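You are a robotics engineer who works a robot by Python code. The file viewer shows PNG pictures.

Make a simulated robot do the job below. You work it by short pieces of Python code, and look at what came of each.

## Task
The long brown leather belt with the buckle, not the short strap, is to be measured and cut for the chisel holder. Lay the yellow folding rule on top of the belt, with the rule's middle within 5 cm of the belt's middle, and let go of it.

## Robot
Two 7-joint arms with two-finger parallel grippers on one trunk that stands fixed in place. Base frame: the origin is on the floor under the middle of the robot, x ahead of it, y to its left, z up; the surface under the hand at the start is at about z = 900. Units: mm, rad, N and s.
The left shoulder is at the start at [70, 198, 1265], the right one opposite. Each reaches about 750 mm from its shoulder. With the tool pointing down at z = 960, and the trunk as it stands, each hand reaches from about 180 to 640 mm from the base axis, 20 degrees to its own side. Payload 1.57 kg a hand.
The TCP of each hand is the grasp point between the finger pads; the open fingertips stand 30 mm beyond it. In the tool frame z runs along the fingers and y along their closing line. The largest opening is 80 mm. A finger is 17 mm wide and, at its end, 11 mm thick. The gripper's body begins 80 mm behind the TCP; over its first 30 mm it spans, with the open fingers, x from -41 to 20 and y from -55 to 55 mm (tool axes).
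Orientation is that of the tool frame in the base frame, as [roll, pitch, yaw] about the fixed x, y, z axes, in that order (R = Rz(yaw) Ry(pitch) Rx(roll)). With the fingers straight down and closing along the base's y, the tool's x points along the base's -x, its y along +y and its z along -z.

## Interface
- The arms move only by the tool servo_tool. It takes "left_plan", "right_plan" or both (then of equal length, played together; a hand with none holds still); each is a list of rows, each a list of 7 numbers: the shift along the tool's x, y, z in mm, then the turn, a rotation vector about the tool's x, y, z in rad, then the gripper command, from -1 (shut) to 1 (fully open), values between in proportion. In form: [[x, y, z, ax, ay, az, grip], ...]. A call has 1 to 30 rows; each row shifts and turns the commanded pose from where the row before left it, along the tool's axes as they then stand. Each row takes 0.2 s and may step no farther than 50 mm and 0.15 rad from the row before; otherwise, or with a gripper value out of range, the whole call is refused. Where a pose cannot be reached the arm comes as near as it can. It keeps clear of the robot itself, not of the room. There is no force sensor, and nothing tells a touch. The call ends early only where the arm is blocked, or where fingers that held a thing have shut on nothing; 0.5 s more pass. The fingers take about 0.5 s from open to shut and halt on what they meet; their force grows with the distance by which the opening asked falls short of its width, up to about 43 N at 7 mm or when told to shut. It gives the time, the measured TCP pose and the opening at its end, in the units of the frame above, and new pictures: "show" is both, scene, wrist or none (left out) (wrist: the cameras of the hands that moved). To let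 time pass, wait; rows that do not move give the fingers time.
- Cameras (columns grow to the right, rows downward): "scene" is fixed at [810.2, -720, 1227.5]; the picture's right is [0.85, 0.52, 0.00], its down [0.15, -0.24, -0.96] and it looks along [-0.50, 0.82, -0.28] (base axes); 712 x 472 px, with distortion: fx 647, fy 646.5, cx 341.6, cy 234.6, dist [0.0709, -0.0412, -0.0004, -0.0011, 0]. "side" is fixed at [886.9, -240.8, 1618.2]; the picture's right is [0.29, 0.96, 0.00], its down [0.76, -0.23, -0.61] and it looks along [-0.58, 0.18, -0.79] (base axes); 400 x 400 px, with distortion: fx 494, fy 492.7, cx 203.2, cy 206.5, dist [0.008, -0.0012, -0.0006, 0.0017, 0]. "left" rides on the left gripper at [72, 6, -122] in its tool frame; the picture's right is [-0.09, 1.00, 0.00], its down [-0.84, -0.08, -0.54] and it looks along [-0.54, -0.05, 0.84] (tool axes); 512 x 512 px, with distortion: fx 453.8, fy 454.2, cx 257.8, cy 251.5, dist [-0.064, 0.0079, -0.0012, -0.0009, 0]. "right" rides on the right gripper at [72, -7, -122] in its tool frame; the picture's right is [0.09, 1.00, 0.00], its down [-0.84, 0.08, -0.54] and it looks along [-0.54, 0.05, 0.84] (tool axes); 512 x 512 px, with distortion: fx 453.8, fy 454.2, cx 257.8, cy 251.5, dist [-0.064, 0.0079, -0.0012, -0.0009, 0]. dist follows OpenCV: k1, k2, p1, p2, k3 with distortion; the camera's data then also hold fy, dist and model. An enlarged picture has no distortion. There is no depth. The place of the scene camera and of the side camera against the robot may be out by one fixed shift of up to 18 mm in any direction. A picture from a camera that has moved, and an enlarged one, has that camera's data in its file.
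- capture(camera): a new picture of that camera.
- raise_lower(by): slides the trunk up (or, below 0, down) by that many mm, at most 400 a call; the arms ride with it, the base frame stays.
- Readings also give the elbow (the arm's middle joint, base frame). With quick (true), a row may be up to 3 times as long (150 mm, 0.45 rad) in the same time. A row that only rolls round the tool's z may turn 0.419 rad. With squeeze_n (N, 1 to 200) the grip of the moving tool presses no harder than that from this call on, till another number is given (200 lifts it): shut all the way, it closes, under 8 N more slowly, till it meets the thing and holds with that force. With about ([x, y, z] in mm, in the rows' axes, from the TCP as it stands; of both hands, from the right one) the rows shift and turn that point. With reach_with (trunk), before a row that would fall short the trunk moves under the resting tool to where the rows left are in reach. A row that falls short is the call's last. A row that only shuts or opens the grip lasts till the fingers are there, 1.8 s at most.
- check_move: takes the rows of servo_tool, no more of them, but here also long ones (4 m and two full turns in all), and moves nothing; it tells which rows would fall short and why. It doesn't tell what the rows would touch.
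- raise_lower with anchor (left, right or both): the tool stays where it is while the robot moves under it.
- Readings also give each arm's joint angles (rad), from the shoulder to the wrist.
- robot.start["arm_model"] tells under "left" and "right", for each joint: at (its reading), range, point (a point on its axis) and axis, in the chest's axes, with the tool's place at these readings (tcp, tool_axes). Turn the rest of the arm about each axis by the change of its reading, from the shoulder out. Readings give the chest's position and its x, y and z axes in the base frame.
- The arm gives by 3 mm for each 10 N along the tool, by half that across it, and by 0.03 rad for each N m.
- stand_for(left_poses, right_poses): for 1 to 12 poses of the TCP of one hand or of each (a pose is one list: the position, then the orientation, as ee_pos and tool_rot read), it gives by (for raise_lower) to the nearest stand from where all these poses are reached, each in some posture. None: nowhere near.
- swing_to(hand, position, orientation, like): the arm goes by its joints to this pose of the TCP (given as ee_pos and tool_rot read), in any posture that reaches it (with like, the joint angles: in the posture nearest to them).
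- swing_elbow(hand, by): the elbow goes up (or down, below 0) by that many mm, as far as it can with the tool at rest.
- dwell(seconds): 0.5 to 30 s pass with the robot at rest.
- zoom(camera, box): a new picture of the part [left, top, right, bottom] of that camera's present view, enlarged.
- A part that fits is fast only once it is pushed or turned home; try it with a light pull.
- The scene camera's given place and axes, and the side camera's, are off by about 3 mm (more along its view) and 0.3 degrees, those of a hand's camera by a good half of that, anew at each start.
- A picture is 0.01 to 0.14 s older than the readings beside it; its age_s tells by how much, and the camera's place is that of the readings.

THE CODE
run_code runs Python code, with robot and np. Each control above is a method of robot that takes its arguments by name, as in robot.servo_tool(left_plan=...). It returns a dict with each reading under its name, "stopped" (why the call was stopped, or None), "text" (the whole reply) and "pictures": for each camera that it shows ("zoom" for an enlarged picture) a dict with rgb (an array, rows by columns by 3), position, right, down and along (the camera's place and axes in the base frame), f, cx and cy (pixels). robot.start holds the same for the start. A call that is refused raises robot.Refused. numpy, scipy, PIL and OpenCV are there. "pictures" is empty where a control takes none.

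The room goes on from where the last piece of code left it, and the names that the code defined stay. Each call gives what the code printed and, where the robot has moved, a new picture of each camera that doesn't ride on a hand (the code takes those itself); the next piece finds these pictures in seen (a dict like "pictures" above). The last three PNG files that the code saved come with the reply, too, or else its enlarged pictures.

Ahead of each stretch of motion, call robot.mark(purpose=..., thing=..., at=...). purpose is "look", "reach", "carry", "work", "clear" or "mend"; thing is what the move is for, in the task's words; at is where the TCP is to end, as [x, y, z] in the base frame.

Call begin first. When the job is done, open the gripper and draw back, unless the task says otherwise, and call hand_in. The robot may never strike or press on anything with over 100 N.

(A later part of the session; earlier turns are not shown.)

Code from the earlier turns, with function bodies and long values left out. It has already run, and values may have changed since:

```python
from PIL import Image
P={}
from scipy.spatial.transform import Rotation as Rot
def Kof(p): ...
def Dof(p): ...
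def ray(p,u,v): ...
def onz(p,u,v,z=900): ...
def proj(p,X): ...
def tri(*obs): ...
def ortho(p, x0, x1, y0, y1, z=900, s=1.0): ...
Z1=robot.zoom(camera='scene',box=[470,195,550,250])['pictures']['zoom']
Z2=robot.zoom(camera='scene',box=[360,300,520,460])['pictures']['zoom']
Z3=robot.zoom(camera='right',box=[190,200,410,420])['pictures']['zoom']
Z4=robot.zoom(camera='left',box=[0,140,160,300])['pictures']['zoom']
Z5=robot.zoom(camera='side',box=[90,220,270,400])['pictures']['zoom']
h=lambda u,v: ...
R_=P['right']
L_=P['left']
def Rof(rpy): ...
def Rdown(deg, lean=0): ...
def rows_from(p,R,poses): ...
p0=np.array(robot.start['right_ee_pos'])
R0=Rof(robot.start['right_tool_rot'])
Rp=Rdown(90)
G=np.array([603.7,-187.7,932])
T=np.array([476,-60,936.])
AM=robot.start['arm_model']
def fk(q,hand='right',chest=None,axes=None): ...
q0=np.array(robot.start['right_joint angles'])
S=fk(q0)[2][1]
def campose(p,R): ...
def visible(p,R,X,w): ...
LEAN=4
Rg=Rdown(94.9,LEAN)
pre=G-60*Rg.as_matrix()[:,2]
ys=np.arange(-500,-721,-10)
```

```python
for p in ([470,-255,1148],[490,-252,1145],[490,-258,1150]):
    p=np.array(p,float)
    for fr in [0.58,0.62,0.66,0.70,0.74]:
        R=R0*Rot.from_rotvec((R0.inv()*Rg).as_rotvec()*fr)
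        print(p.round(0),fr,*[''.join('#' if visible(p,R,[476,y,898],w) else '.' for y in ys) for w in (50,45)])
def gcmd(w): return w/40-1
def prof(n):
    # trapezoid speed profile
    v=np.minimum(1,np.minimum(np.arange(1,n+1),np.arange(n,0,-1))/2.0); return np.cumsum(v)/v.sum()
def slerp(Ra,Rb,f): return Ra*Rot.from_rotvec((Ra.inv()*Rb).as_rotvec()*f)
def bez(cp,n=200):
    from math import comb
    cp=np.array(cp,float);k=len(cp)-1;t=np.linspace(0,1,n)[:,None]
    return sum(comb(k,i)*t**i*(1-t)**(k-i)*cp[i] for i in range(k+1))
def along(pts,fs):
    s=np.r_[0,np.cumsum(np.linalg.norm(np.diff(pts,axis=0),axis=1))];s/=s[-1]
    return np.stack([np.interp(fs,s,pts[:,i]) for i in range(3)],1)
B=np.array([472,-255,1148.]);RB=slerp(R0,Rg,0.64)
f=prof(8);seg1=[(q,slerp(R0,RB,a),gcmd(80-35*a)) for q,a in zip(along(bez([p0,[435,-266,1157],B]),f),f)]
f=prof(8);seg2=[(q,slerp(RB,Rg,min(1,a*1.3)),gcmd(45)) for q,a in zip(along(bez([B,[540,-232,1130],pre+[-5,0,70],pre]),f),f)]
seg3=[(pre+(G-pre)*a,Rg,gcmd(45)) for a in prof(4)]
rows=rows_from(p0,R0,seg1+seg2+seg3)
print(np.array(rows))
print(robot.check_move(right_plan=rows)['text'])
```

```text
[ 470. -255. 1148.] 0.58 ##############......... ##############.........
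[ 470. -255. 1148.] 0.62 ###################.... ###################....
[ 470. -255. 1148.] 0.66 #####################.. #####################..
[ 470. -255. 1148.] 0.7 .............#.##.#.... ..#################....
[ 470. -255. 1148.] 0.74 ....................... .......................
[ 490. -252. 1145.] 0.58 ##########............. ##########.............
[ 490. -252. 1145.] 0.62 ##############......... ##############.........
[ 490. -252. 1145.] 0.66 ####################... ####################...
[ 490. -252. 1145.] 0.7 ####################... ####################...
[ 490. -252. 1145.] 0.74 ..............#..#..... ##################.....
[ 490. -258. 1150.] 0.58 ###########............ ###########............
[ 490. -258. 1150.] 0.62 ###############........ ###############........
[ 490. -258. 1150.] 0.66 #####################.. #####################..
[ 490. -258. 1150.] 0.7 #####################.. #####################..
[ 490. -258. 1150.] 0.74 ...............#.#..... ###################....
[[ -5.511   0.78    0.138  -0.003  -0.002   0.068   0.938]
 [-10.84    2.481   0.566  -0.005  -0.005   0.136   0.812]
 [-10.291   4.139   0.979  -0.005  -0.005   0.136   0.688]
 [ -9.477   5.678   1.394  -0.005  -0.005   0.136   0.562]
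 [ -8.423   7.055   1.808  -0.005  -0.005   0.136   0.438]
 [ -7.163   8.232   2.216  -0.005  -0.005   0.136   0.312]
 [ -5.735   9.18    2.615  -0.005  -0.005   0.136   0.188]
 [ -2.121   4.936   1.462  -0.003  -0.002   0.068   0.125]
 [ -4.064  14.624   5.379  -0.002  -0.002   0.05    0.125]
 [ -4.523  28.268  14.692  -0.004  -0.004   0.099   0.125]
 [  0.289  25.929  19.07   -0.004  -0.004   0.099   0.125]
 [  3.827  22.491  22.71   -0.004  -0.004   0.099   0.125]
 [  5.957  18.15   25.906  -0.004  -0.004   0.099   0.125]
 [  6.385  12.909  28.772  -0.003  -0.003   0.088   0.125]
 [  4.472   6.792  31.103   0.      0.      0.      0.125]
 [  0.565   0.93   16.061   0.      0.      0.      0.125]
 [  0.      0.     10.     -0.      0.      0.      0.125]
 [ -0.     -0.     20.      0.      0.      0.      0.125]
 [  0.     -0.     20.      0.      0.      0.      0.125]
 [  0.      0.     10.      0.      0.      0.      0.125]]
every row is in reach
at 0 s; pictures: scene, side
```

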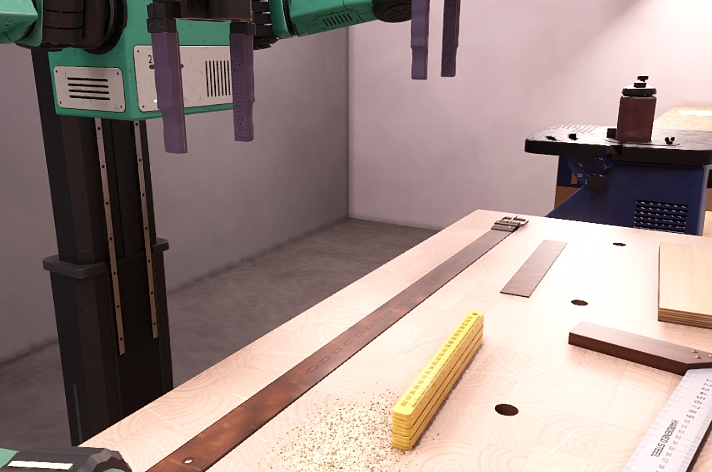

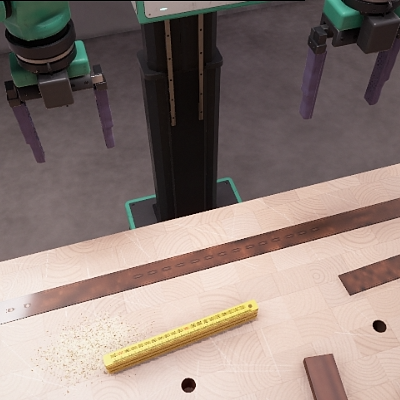

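```python
B=np.array([488,-254,1146.]);RB=slerp(R0,Rg,0.67)
f=prof(8);seg1=[(q,slerp(R0,RB,a),gcmd(80-35*a)) for q,a in zip(along(bez([p0,[445,-266,1157],B]),f),f)]
robot.mark(purpose='reach',thing='yellow folding rule',at=[float(v) for v in G])
r1=robot.servo_tool(right_plan=rows_from(p0,R0,seg1),show='wrist')
print(r1['text'])
PB=robot.capture(camera='right')['pictures']['right']
Image.fromarray(PB['rgb']).resize((1024,1024),Image.LANCZOS).save('r.png')
Image.fromarray(ortho(PB,350,750,-750,-50,z=898,s=2)).save('o.png')
```

```text
time_s: 2.7
left_ee_pos: [470.5, 62.3, 1207.2]
left_tool_rot: [3.14, -0.002, -3.14]
left_gripper_width: 80.0
left_joint angles: [1.723, 0.457, -1.244, 1.642, 1.747, -1.95, 1.243]
left_elbow: [306.0, 285.2, 1309.9]
right_ee_pos: [486.9, -254.2, 1145.8]
right_tool_rot: [3.095, 0.015, 2.146]
right_gripper_width: 45.1
right_joint angles: [1.457, 0.942, -1.087, 1.382, -1.726, 1.89, -1.754]
right_elbow: [236.2, -387.3, 1261.1]
right joints allow a turn about the tool's z of: [4.712, -1.222]
trunk travel left (down, up): [-839.0, 101.0]
chest position: [3.7, -0.4, 1264.9]
chest axes: [[1.0, 0.0, -0.0031], [0.0, 1.0, 0.0006], [0.0031, -0.0006, 1.0]]
at 3 s; pictures: scene, side, r.png, o.png
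```

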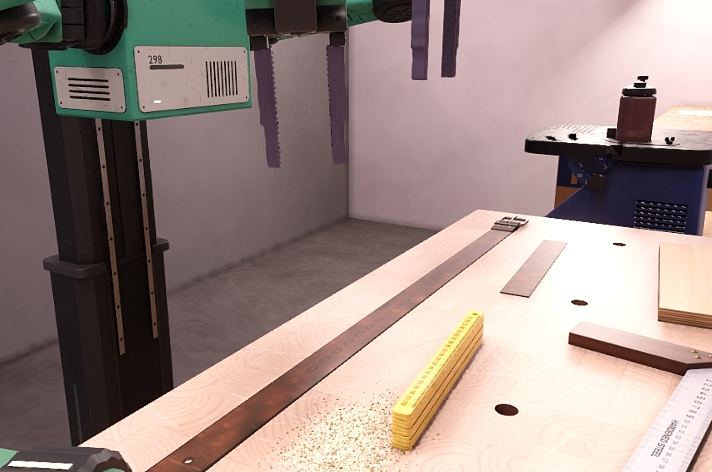

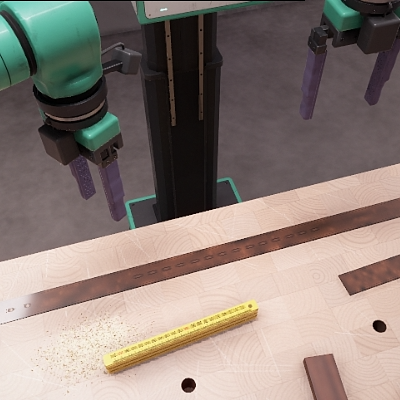

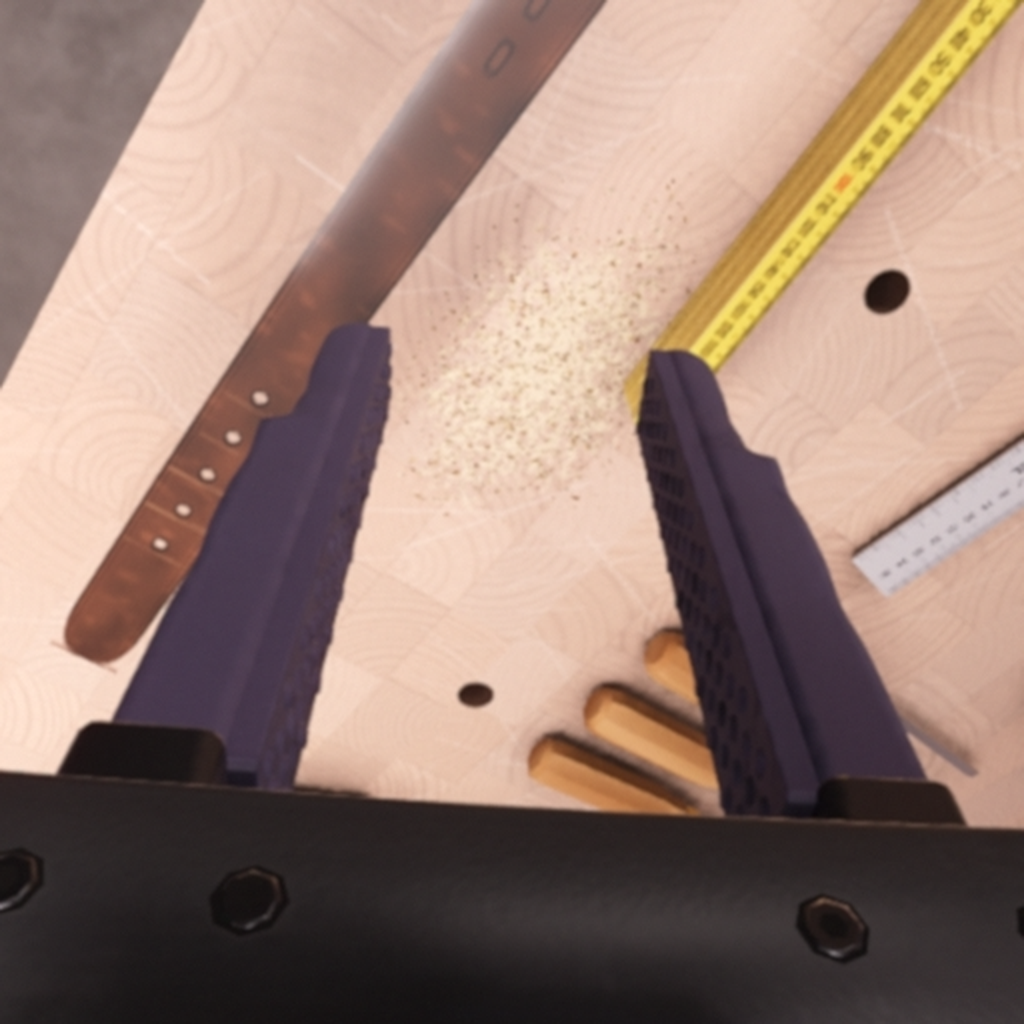

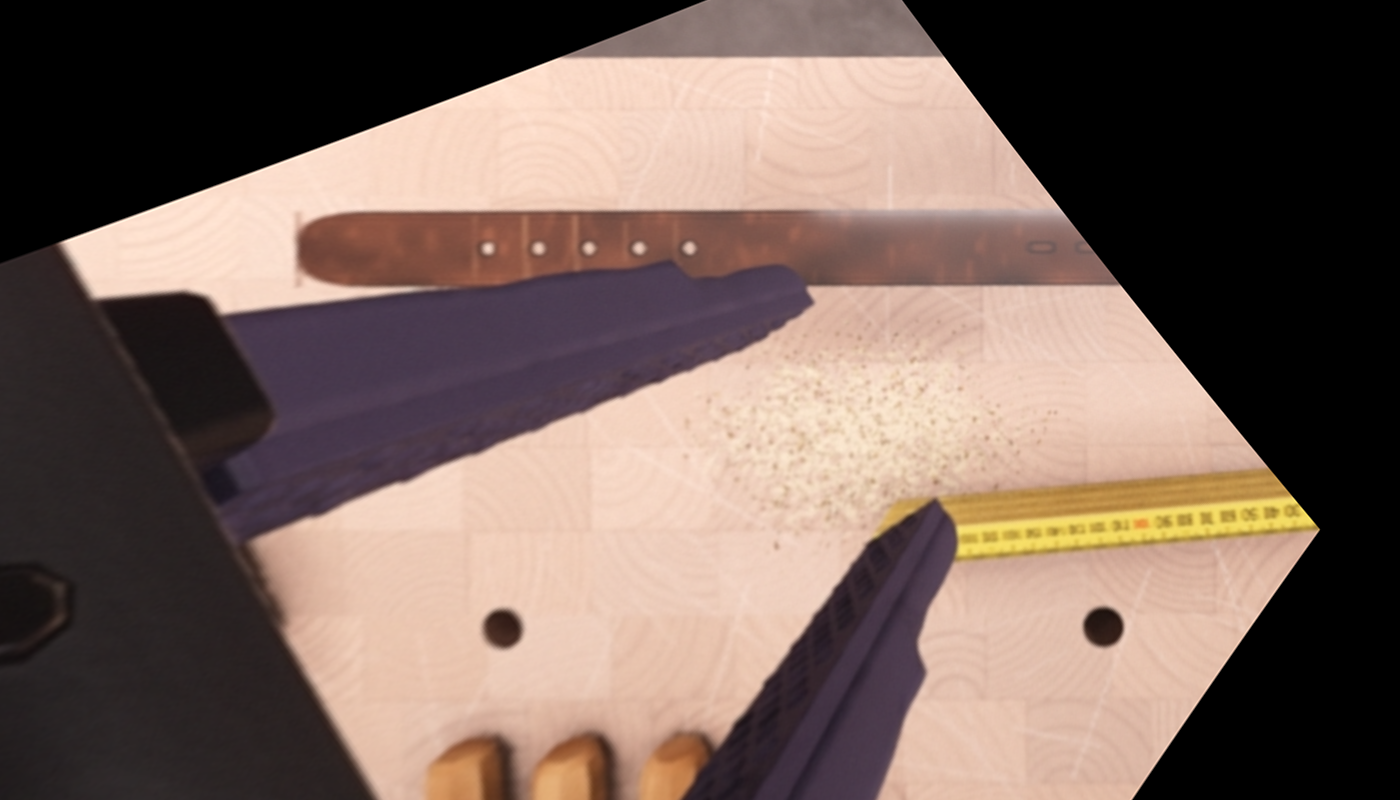

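```python
from scipy.optimize import least_squares
np.set_printoptions(precision=1,suppress=True)
S_=P['scene']
obs={'hole':[('r',Z3,h(511,583)),('l',Z4,h(328,774)),('r',PB,h(887,291)),('s',Z2,(552,325)),('d',Z5,h(437,734))],
'n100':[('r',Z3,h(650,459)),('l',Z4,h(209,537)),('r',PB,h(843,183)),('s',Z2,(370,154)),('d',Z5,h(429,481))],
'n50':[('r',Z3,h(881,460)),('l',Z4,h(496,492)),('r',PB,h(940,63)),('d',Z5,h(571,429)),('s',Z2,(414,94))],
'n200':[('r',Z3,h(188,458)),('s',Z2,(261,291)),('d',Z5,h(136,590))],
'bh1':[('r',R_,h(196,299)),('r',PB,h(260,398)),('s',S_,h(376,921))],
'm1':[('r',R_,h(595,331)),('r',PB,h(500,58)),('d',Z5,h(212,250)),('s',S_,h(626,738))],
'm4':[('r',R_,h(753,345)),('l',L_,h(49,182)),('d',Z5,h(403,199))],
'm9':[('r',R_,h(1007,368)),('l',L_,h(301,154)),('d',Z5,h(708,118))],
'hole2':[('l',L_,h(619.5,483.5)),('s',S_,h(1158,605)),('d',P['side'],(379.5,326))]}
names=list(obs)
def adj(p,k,x):
    i='rlsd'.index(k);M=np.array([p['right'],p['down'],p['along']]).T
    q=dict(p);M2=M@Rot.from_rotvec(x[6*i:6*i+3]).as_matrix()
    q['right'],q['down'],q['along']=M2.T
    q['position']=p['position']+M@x[6*i+3:6*i+6]+(x[24:27] if k in'sd' else 0)
    return q
def res(x):
    r=[]
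    for i in range(4):
        s=0.55 if i<2 else 1
        r+=list(x[6*i:6*i+3]/(0.004*s))+list(x[6*i+3:6*i+6]/(2.5*s))
    r+=list(x[24:27]/10)
    for j,n in enumerate(names):
        X=x[27+3*j:30+3*j]
        for k,p,uv in obs[n]:
            o,d=ray(adj(p,k,x),*uv);r+=list(np.cross(d,X-o)/0.8)
    return np.array(r)
x0=np.r_[np.zeros(27),np.concatenate([tri(*[(p,*uv) for k,p,uv in obs[n]])[0] for n in names])]
sol=least_squares(res,x0,x_scale='jac');xs=sol.x
cov=np.linalg.inv(sol.jac.T@sol.jac)
print('cost',sol.cost,'shift',xs[24:27])
PT={n:xs[27+3*j:30+3*j] for j,n in enumerate(names)}
for j,n in enumerate(names): print(n,PT[n],np.sqrt(np.diag(cov))[27+3*j:30+3*j])
zb=(PT['hole'][2]+PT['hole2'][2])/2;zt=np.mean([PT[n][2] for n in('n100','n50','n200')])
print('tip',onz(adj(PB,'r',xs),*h(84,657),zb+3))
Z1a=adj(Z1,'s',xs)
print('buckle far bar',onz(Z1a,400,197,zb+8),'fold end',onz(Z1a,355,226,zb+10),'fold start',onz(Z1a,193,296,zb+3.5),onz(Z1a,372,321,zb+3.5))
cs=np.array([onz(adj(Z5,'d',xs),*h(*uv),zt) for uv in[(56,603),(68,650),(729,351),(748,392)]]);print(cs,cs.mean(0))
for uv in [(76,435),(76,493),(930,436),(955,494)]: print(onz(adj(Z3,'r',xs),*h(*uv),zt))
```

```text
cost 7.013637584233726 shift [  0.8  -4.5 -12.5]
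hole [ 666.7 -199.   895.8] [1.1 0.8 2.1]
n100 [ 598.6 -181.6  929.2] [0.9 0.8 2. ]
n50 [ 594.4 -131.9  929.6] [0.9 0.9 2. ]
n200 [ 606.7 -280.3  930.4] [1.  0.8 2. ]
bh1 [ 475.4 -406.3  898.4] [0.7 0.9 2.2]
m1 [ 475.4 -229.9  897.9] [0.7 0.7 2.2]
m4 [ 475.1 -157.5  897.9] [0.8 0.9 2.2]
m9 [474.8 -36.2 898.3] [0.8 1.2 2.2]
hole2 [666.2 102.8 896.1] [1.3 1.7 2.3]
tip [ 475.9 -600.6  898.9]
buckle far bar [476.2 452.1 903.9] fold end [477.5 415.7 905.9] fold start [459.  367.2 899.4] [496.4 368.1 899.4]
[[ 603.2 -305.1  929.8]
 [ 619.1 -304.1  929.8]
 [ 583.4  -71.5  929.8]
 [ 599.4  -70.8  929.8]] [ 601.2 -187.9  929.8]
[ 603.3 -304.5  929.8]
[ 619.3 -304.   929.8]
[ 587.2 -123.   929.8]
[ 602.4 -113.6  929.8]
at 3 s; pictures: none, as the robot has not moved
```

```python
G=np.array([600.2,-188.0,935.0]);pre=G-60*Rg.as_matrix()[:,2]
curve=np.vstack([bez([B,[555,-228,1128],pre-70*Rg.as_matrix()[:,2],pre]),np.linspace(pre,G,60)[1:]])
v=np.array([14,28,34,35,35,34,30,25,19,13,7.]);f=np.cumsum(v)/v.sum()
seg=[(q,slerp(RB,Rg,min(1,a/0.62)),gcmd(45)) for q,a in zip(along(curve,f),f)]
rows=rows_from(B,RB,seg)
print(np.array([s[0] for s in seg]))
c=robot.check_move(right_plan=rows);print(c['text'])
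if 'every row is in reach' in c['text']:
    robot.mark(purpose='reach',thing='yellow folding rule',at=[float(v) for v in G])
    r2=robot.servo_tool(right_plan=rows);print(r2['text'])
    PG=robot.capture(camera='right')['pictures']['right']
    Image.fromarray(PG['rgb']).resize((1024,1024),Image.LANCZOS).save('r.png')
    ZG=robot.zoom(camera='scene',box=[360,290,520,460])['pictures']['zoom']
    im=Image.fromarray(ZG['rgb']);im.resize((im.width*2,im.height*2),Image.LANCZOS).save('z.png')
```

```text
[[ 500.3 -249.  1142.1]
 [ 523.1 -238.  1131. ]
 [ 547.  -224.1 1112.1]
 [ 566.9 -210.4 1087.4]
 [ 581.8 -198.9 1058.4]
 [ 591.4 -191.2 1027.2]
 [ 595.8 -188.4  998.1]
 [ 597.5 -188.2  973.4]
 [ 598.8 -188.1  954.7]
 [ 599.7 -188.   941.9]
 [ 600.2 -188.   935. ]]
every row is in reach
time_s: 5.9
left_ee_pos: [470.8, 63.1, 1209.4]
left_tool_rot: [-3.141, -0.002, -3.14]
left_gripper_width: 80.0
left_joint angles: [1.724, 0.457, -1.244, 1.644, 1.747, -1.95, 1.244]
left_elbow: [303.7, 286.9, 1309.7]
right_ee_pos: [599.3, -187.7, 937.5]
right_tool_rot: [3.074, -0.001, 1.657]
right_gripper_width: 45.1
right_joint angles: [1.258, 0.33, -1.197, 0.482, -1.944, 1.36, -1.534]
right_elbow: [306.3, -255.8, 1198.0]
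right joints allow a turn about the tool's z of: [4.538, -1.396]
trunk travel left (down, up): [-839.0, 101.0]
chest position: [4.3, -0.1, 1264.3]
chest axes: [[1.0, 0.0, -0.0035], [0.0, 1.0, 0.0002], [0.0035, -0.0002, 1.0]]
at 6 s; pictures: scene, side, r.png, z.png
```

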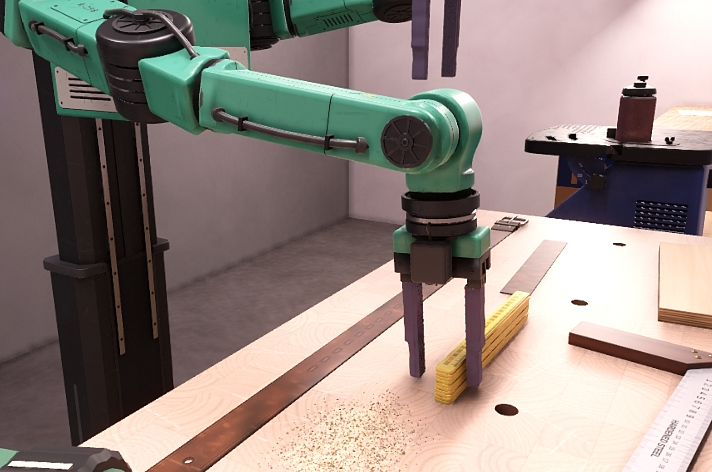

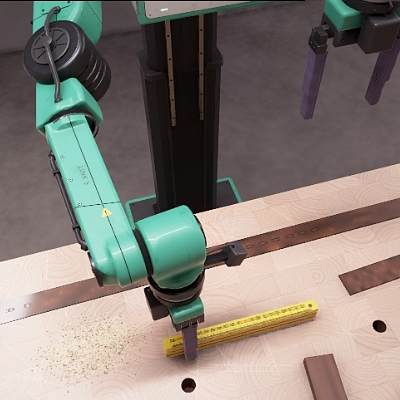

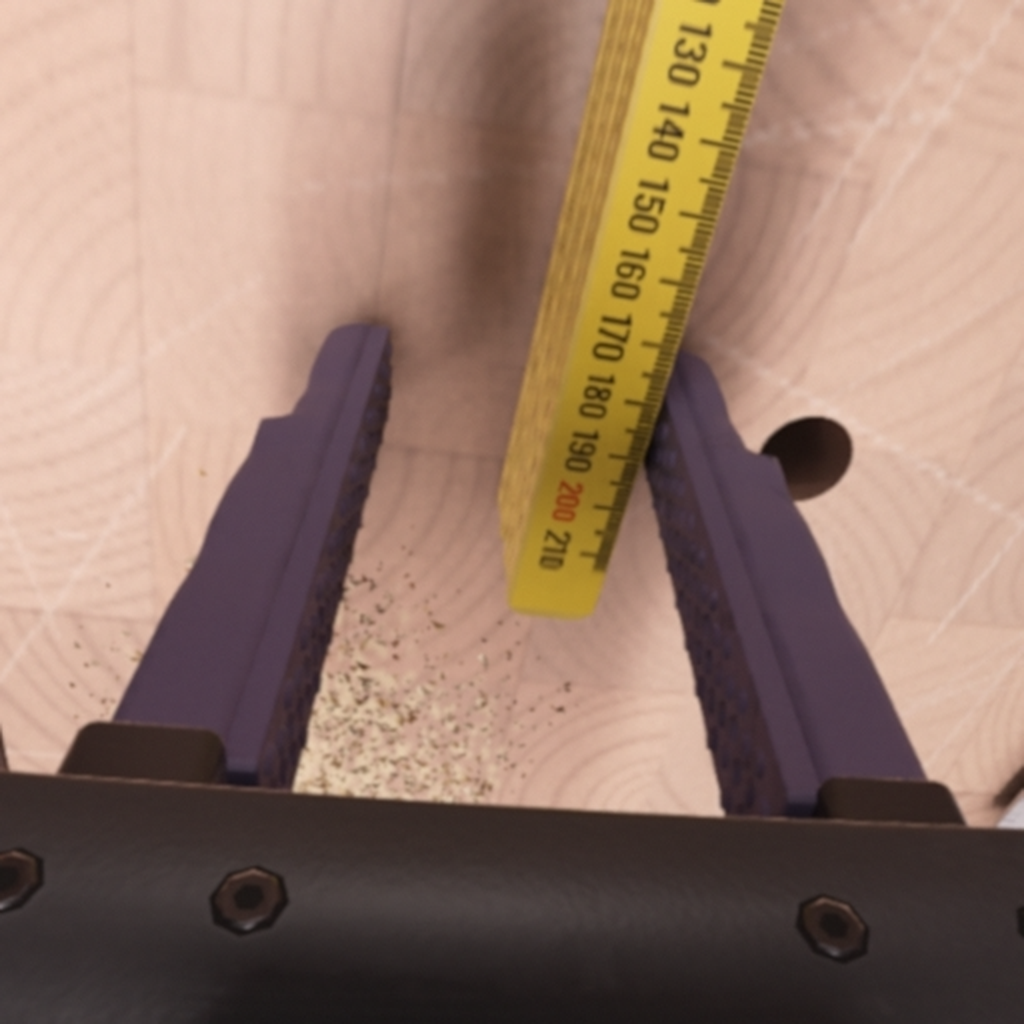

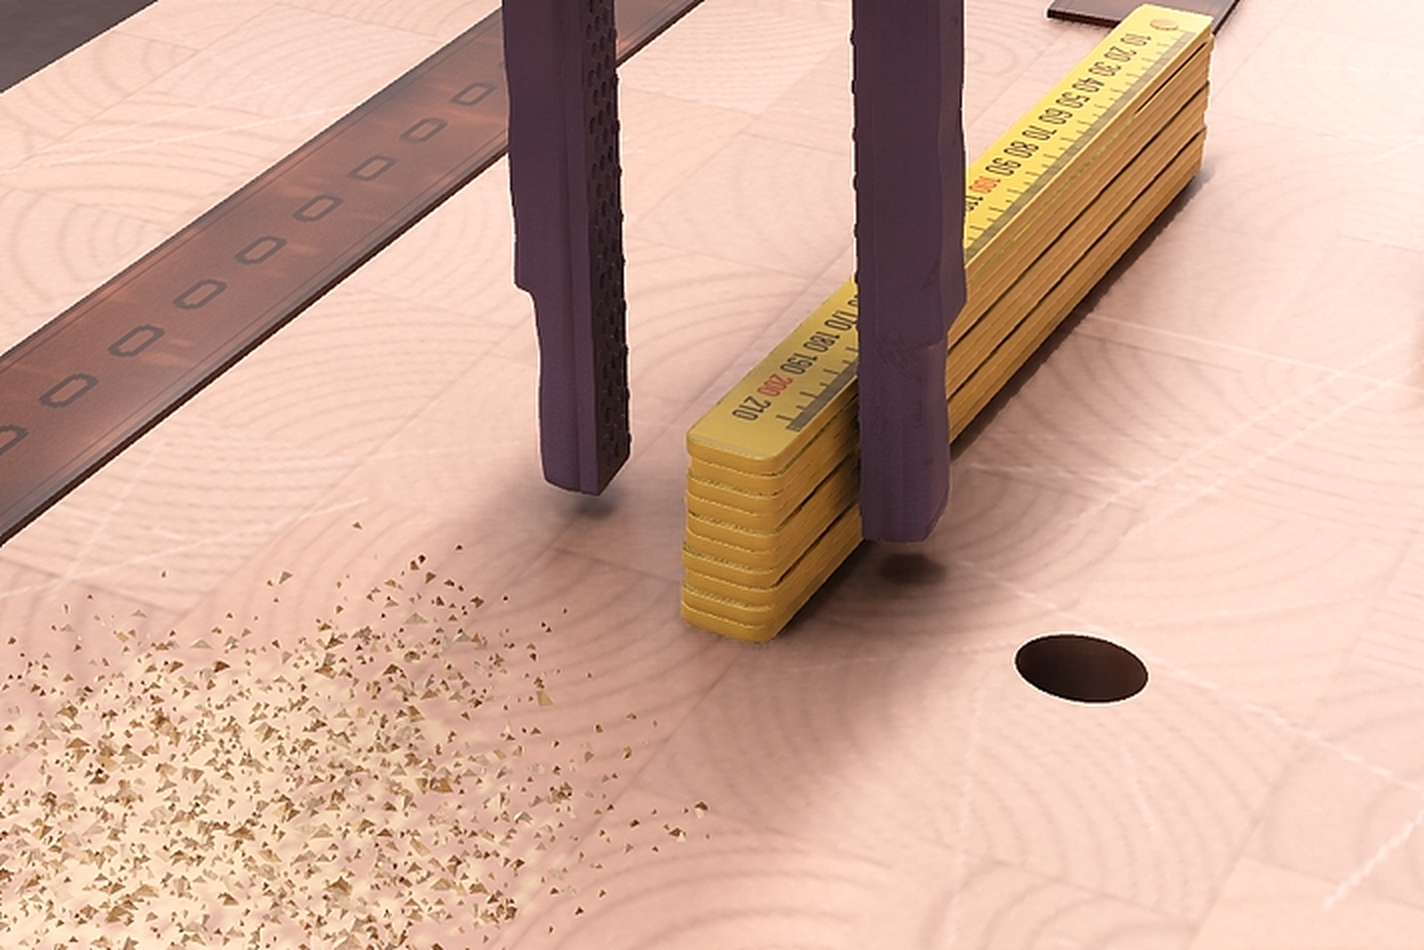

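```python
ZD=robot.zoom(camera='side',box=[150,220,330,400])['pictures']['zoom']
im=Image.fromarray(ZD['rgb']);im.resize((im.width*2,im.height*2),Image.LANCZOS).save('zd.png')
rr=robot.capture(camera='right');PG2=rr['pictures']['right'];print(rr['text'])
Image.fromarray(PG2['rgb']).resize((1024,1024),Image.LANCZOS).save('r.png')
PGa=adj(PG,'r',xs);ZGa=adj(ZG,'s',xs)
print('hole',onz(PGa,*h(807,458),zb),tri((PGa,*h(807,458)),(ZGa,*h(1082,668))))
print('n200',tri((PGa,*h(567,501)),(ZGa,*h(773,385))),onz(PGa,*h(567,501),zt))
for uv in [(508,609),(594,618),(655,0),(786,0),(686,54),(567,501)]: print(uv,onz(PGa,*h(*uv),zt))
cs=np.array([onz(ZGa,*h(*uv),zt) for uv in[(680,440),(768,464),(1145,3),(1217,16)]]);print(cs,cs.mean(0))
Image.fromarray(np.vstack([ortho(adj(p,k,xs),560,660,-280,40,z=zt,s=4) for p,k in((PG2,'r'),(ZG,'s'),(ZD,'d'))])).save('o.png')
```

```text
taken
hole [ 667.2 -202.7  895.9] (array([ 667.1, -201.7,  897.6]), [0.8, 0.8])
n200 (array([ 610.4, -197.8,  931.7]), [0.8, 0.8]) [ 610.1 -199.3  929.8]
(508, 609) [ 604.2 -223.7  929.8]
(594, 618) [ 620.4 -223.9  929.8]
(655, 0) [ 605.8 -123.9  929.8]
(786, 0) [ 622.6 -120.7  929.8]
(686, 54) [ 611.4 -129.3  929.8]
(567, 501) [ 610.1 -199.3  929.8]
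[[ 604.2 -220.2  929.8]
 [ 619.7 -220.3  929.8]
 [ 610.3   15.2  929.8]
 [ 625.8   15.7  929.8]] [ 615.  -102.4  929.8]
at 6 s; pictures: zd.png, r.png, o.png
```

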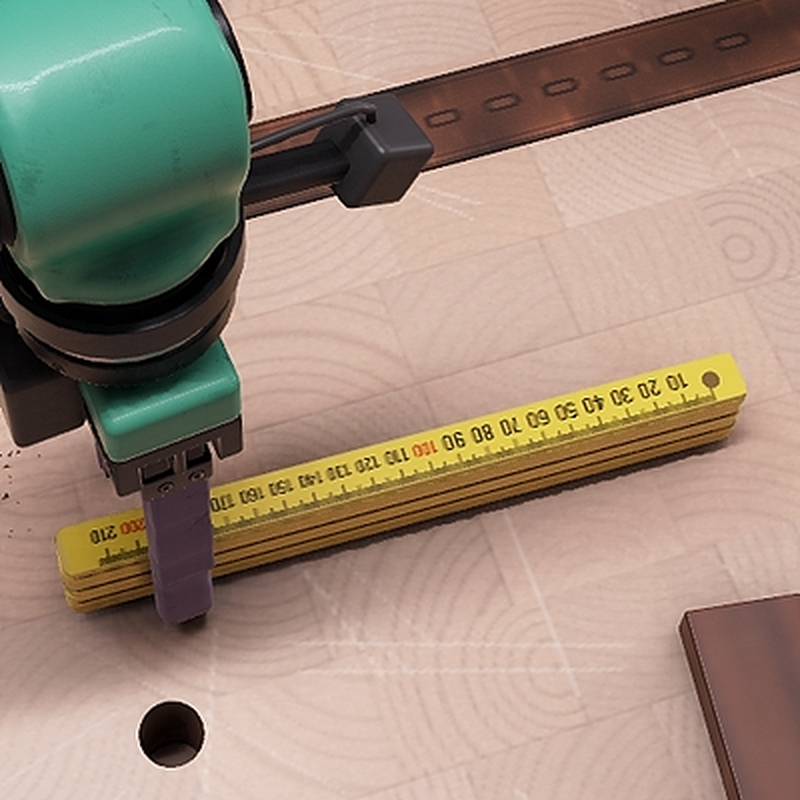

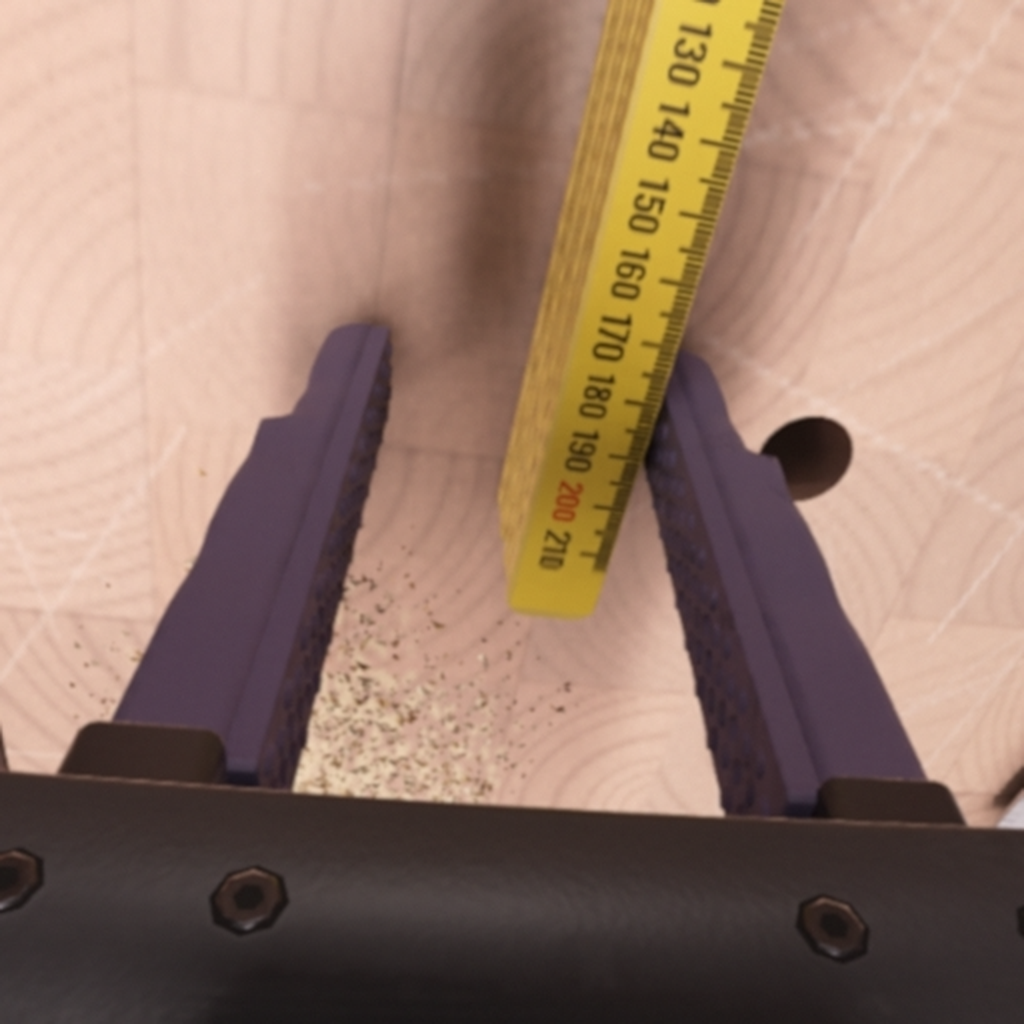

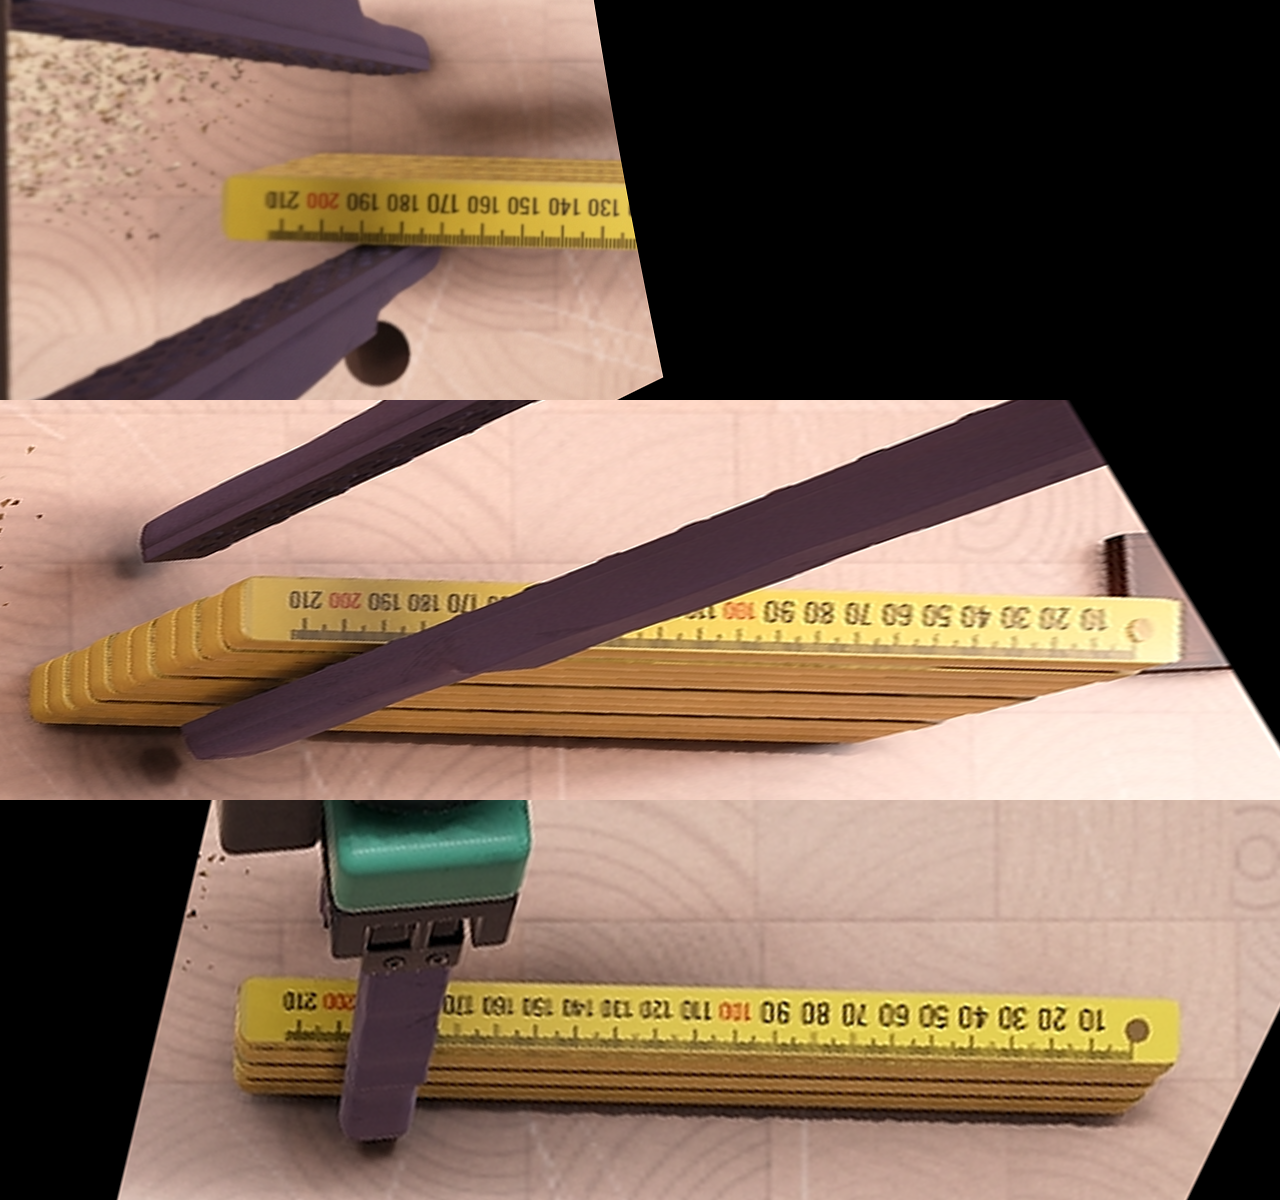

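```python
pc=np.array(r2['right_ee_pos']);Rc=Rof(r2['right_tool_rot'])
Sh=fk(r2['right_joint angles'],chest=r2['chest position'],axes=r2['chest axes'])[2][1]
zt_=lambda R:R.as_matrix()[:,2]
print('now',np.linalg.norm(pc-210*zt_(Rc)-Sh))
C0=pc+18*zt_(Rc);C1=np.array([614.8,-105,919.0])
def Rgr(deg,lean,pitch): return Rdown(deg,lean)*Rot.from_rotvec([0,np.radians(pitch),0])
def slide(lean,pitch):
    out=[]
    for a,bx,bl in zip([.02,.14,.36,.62,.86,1],[.4,.8,.93,.97,.99,1],[.28,.58,.76,.88,.96,1]):
        R=Rgr(94.9+(88.7-94.9)*bl,3.9+(lean-3.9)*bl,pitch*a)
        C=C0+(C1-C0)*np.array([bx,a,a]);out.append((C-18*zt_(R),R,gcmd(45)))
    return out
for lean,pitch in[(8,0),(10,0),(11,0),(8,10),(9,10),(10,10),(9,15)]:
    sg=slide(lean,pitch);q,R,_=sg[-1]
    low=min((q+R.apply([sx*8.5,sy*33.5,30]))[2] for sx in(-1,1) for sy in(-1,1))
    print(lean,pitch,np.array([np.linalg.norm(q-210*zt_(R)-Sh) for q,R,_ in sg]),round(low,1),robot.check_move(right_plan=rows_from(pc,Rc,sg))['text'])
```

```text
now 527.6289756035308
8 0 [528.7 530.  530.1 530.9 532.7 534.2] 902.5 every row is in reach
10 0 [526.6 525.6 524.5 524.5 525.7 527. ] 901.4 every row is in reach
11 0 [525.6 523.5 521.7 521.3 522.3 523.4] 900.8 every row is in reach
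8 10 [528.8 529.9 529.4 528.9 528.9 529.1] 901.2 every row is in reach
9 10 [527.7 527.7 526.6 525.6 525.4 525.5] 900.6 every row is in reach
10 10 [526.6 525.6 523.8 522.4 522.  521.9] 900.1 every row is in reach
9 15 [527.7 527.8 526.5 525.4 525.1 525.1] 900.1 every row is in reach
at 6 s; pictures: scene, side
```

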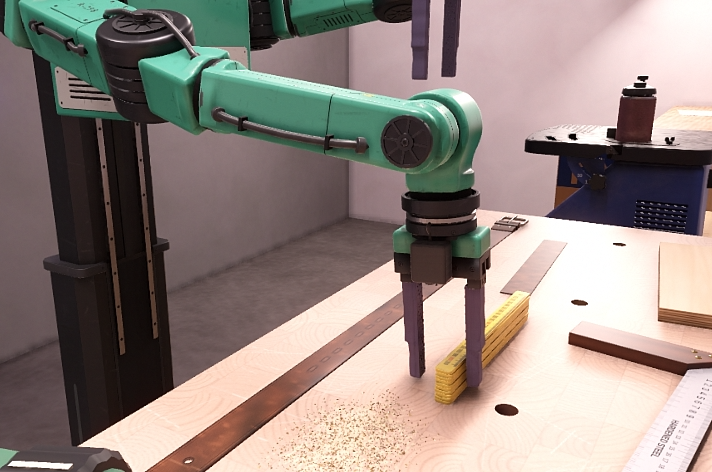

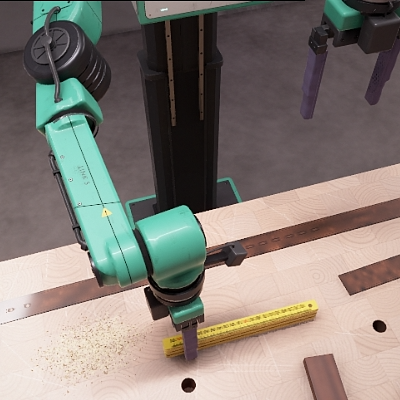

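```python
C1=np.array([614.8,-105,920.3])
sg=slide(8.5,10);G2,Rg2,_=sg[-1]
robot.mark(purpose='mend',thing='yellow folding rule',at=[float(v) for v in G2])
r3=robot.servo_tool(right_plan=rows_from(pc,Rc,sg));print(r3['text']);print(G2,np.round(Rg2.as_euler('xyz'),3).tolist())
PG3=robot.capture(camera='right')['pictures']['right']
Image.fromarray(PG3['rgb']).resize((1024,1024),Image.LANCZOS).save('r.png')
ZG3=robot.zoom(camera='scene',box=[400,270,580,410])['pictures']['zoom']
im=Image.fromarray(ZG3['rgb']);im.resize((im.width*2,im.height*2),Image.LANCZOS).save('z.png')
```

```text
time_s: 8.1
left_ee_pos: [470.6, 63.4, 1208.5]
left_tool_rot: [-3.141, -0.002, -3.14]
left_gripper_width: 80.0
left_joint angles: [1.724, 0.457, -1.244, 1.644, 1.747, -1.95, 1.243]
left_elbow: [303.7, 286.9, 1309.7]
right_ee_pos: [612.8, -108.6, 935.4]
right_tool_rot: [2.989, -0.172, 1.572]
right_gripper_width: 45.1
right_joint angles: [1.22, 0.232, -1.141, 0.473, -1.887, 1.232, -1.391]
right_elbow: [306.6, -232.2, 1186.4]
right joints allow a turn about the tool's z of: [4.363, -1.571]
trunk travel left (down, up): [-839.0, 101.0]
chest position: [4.0, 0.3, 1264.3]
chest axes: [[1.0, 0.0001, -0.0032], [-0.0001, 1.0, -0.0001], [0.0032, 0.0001, 1.0]]
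[ 612.1 -108.1  937.8] [2.991, -0.173, 1.574]
at 8 s; pictures: scene, side, r.png, z.png
```

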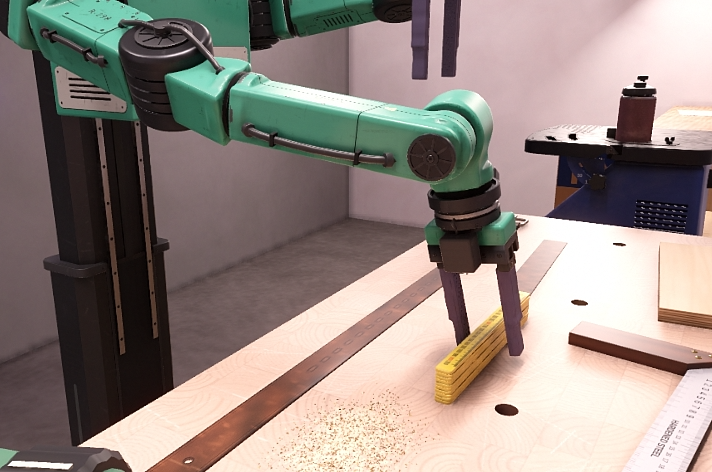

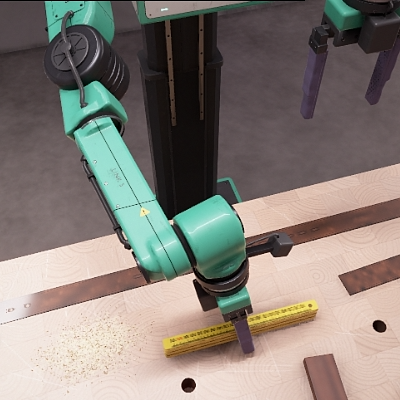

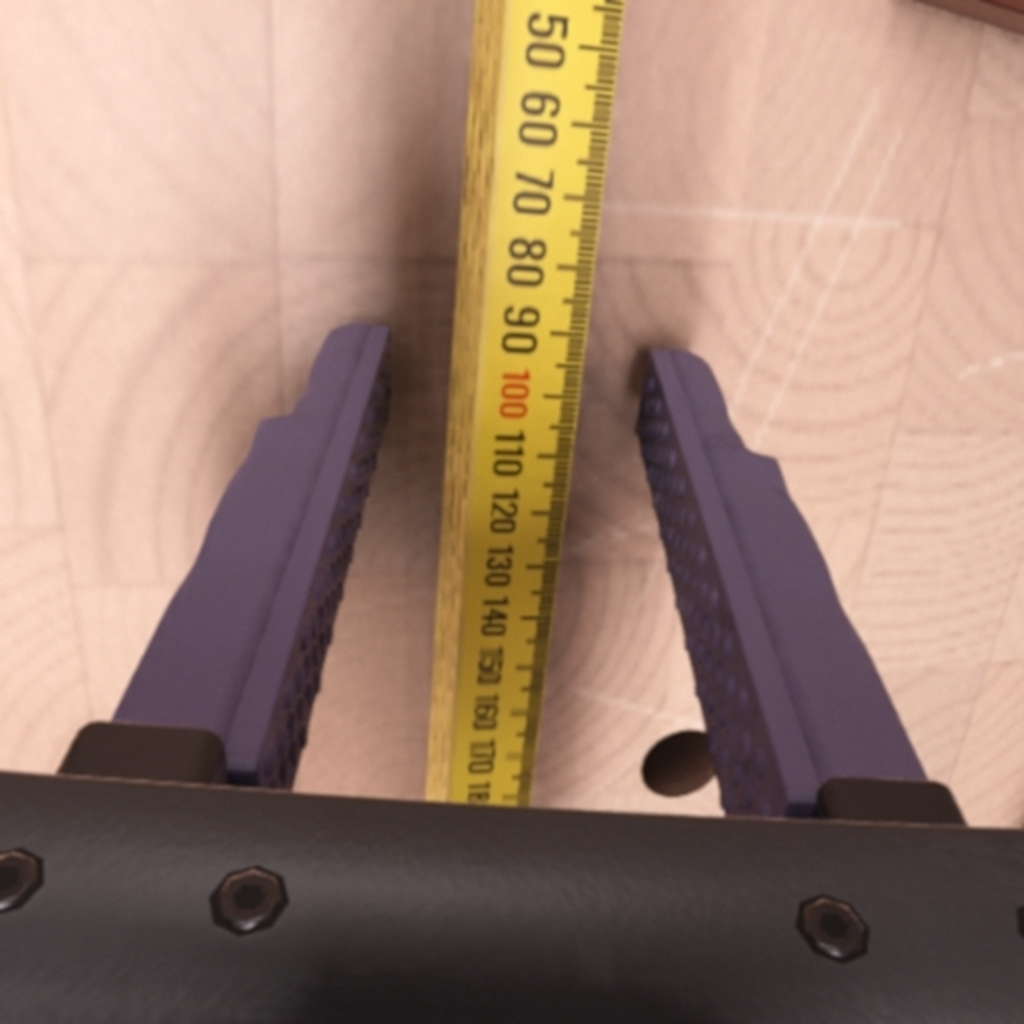

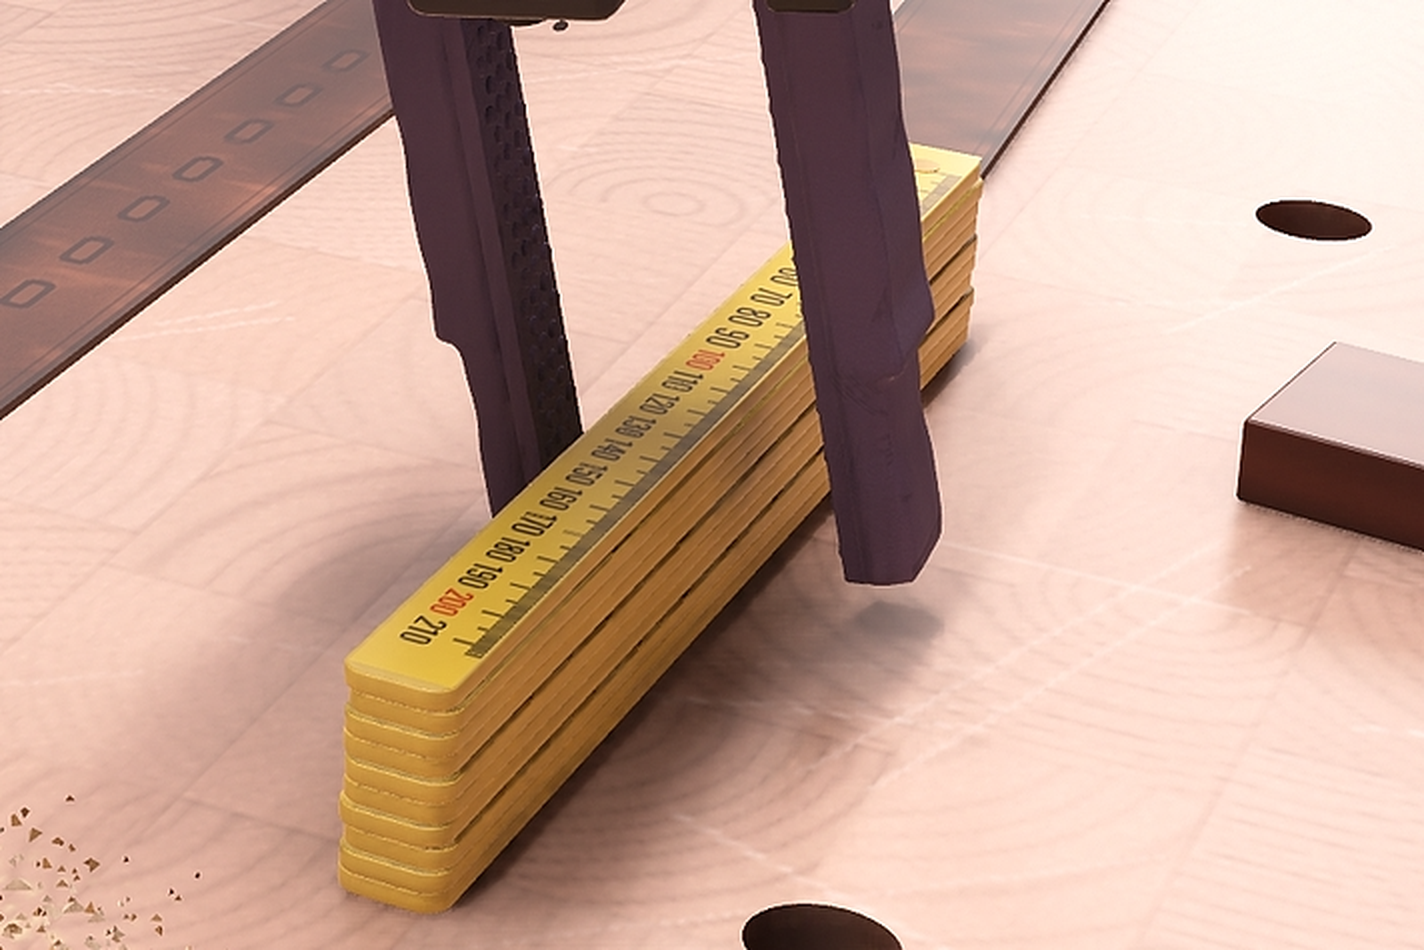

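```python
robot.mark(purpose='reach',thing='yellow folding rule',at=[float(v) for v in r3['right_ee_pos']])
r4=robot.servo_tool(right_plan=[[0,0,0,0,0,0,-1]],squeeze_n=25);print(r4['text'])
PG4=robot.capture(camera='right')['pictures']['right']
Image.fromarray(PG4['rgb']).resize((1024,1024),Image.LANCZOS).save('r.png')
ZG4=robot.zoom(camera='scene',box=[400,270,580,410])['pictures']['zoom']
im=Image.fromarray(ZG4['rgb']);im.resize((im.width*2,im.height*2),Image.LANCZOS).save('z.png')
PL4=robot.capture(camera='left')['pictures']['left'];PD4=robot.capture(camera='side')['pictures']['side']
Image.fromarray(np.vstack([ortho(adj(p,k,xs),425,675,-300,200,z=898.5,s=2) for p,k in((PL4,'l'),(PD4,'d'))])).save('o.png')
```

```text
time_s: 9.7
left_ee_pos: [470.8, 63.1, 1208.5]
left_tool_rot: [-3.141, -0.002, -3.14]
left_gripper_width: 80.0
left_joint angles: [1.724, 0.457, -1.244, 1.644, 1.747, -1.95, 1.243]
left_elbow: [303.7, 286.9, 1309.7]
right_ee_pos: [611.6, -109.2, 936.3]
right_tool_rot: [2.992, -0.171, 1.572]
right_gripper_width: 16.2
right_joint angles: [1.22, 0.232, -1.14, 0.468, -1.883, 1.234, -1.396]
right_elbow: [306.6, -232.2, 1186.4]
right joints allow a turn about the tool's z of: [4.363, -1.571]
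trunk travel left (down, up): [-839.0, 101.0]
chest position: [4.2, 0.1, 1264.3]
chest axes: [[1.0, 0.0, -0.0034], [0.0, 1.0, 0.0001], [0.0034, -0.0001, 1.0]]
at 10 s; pictures: scene, side, r.png, z.png, o.png
```

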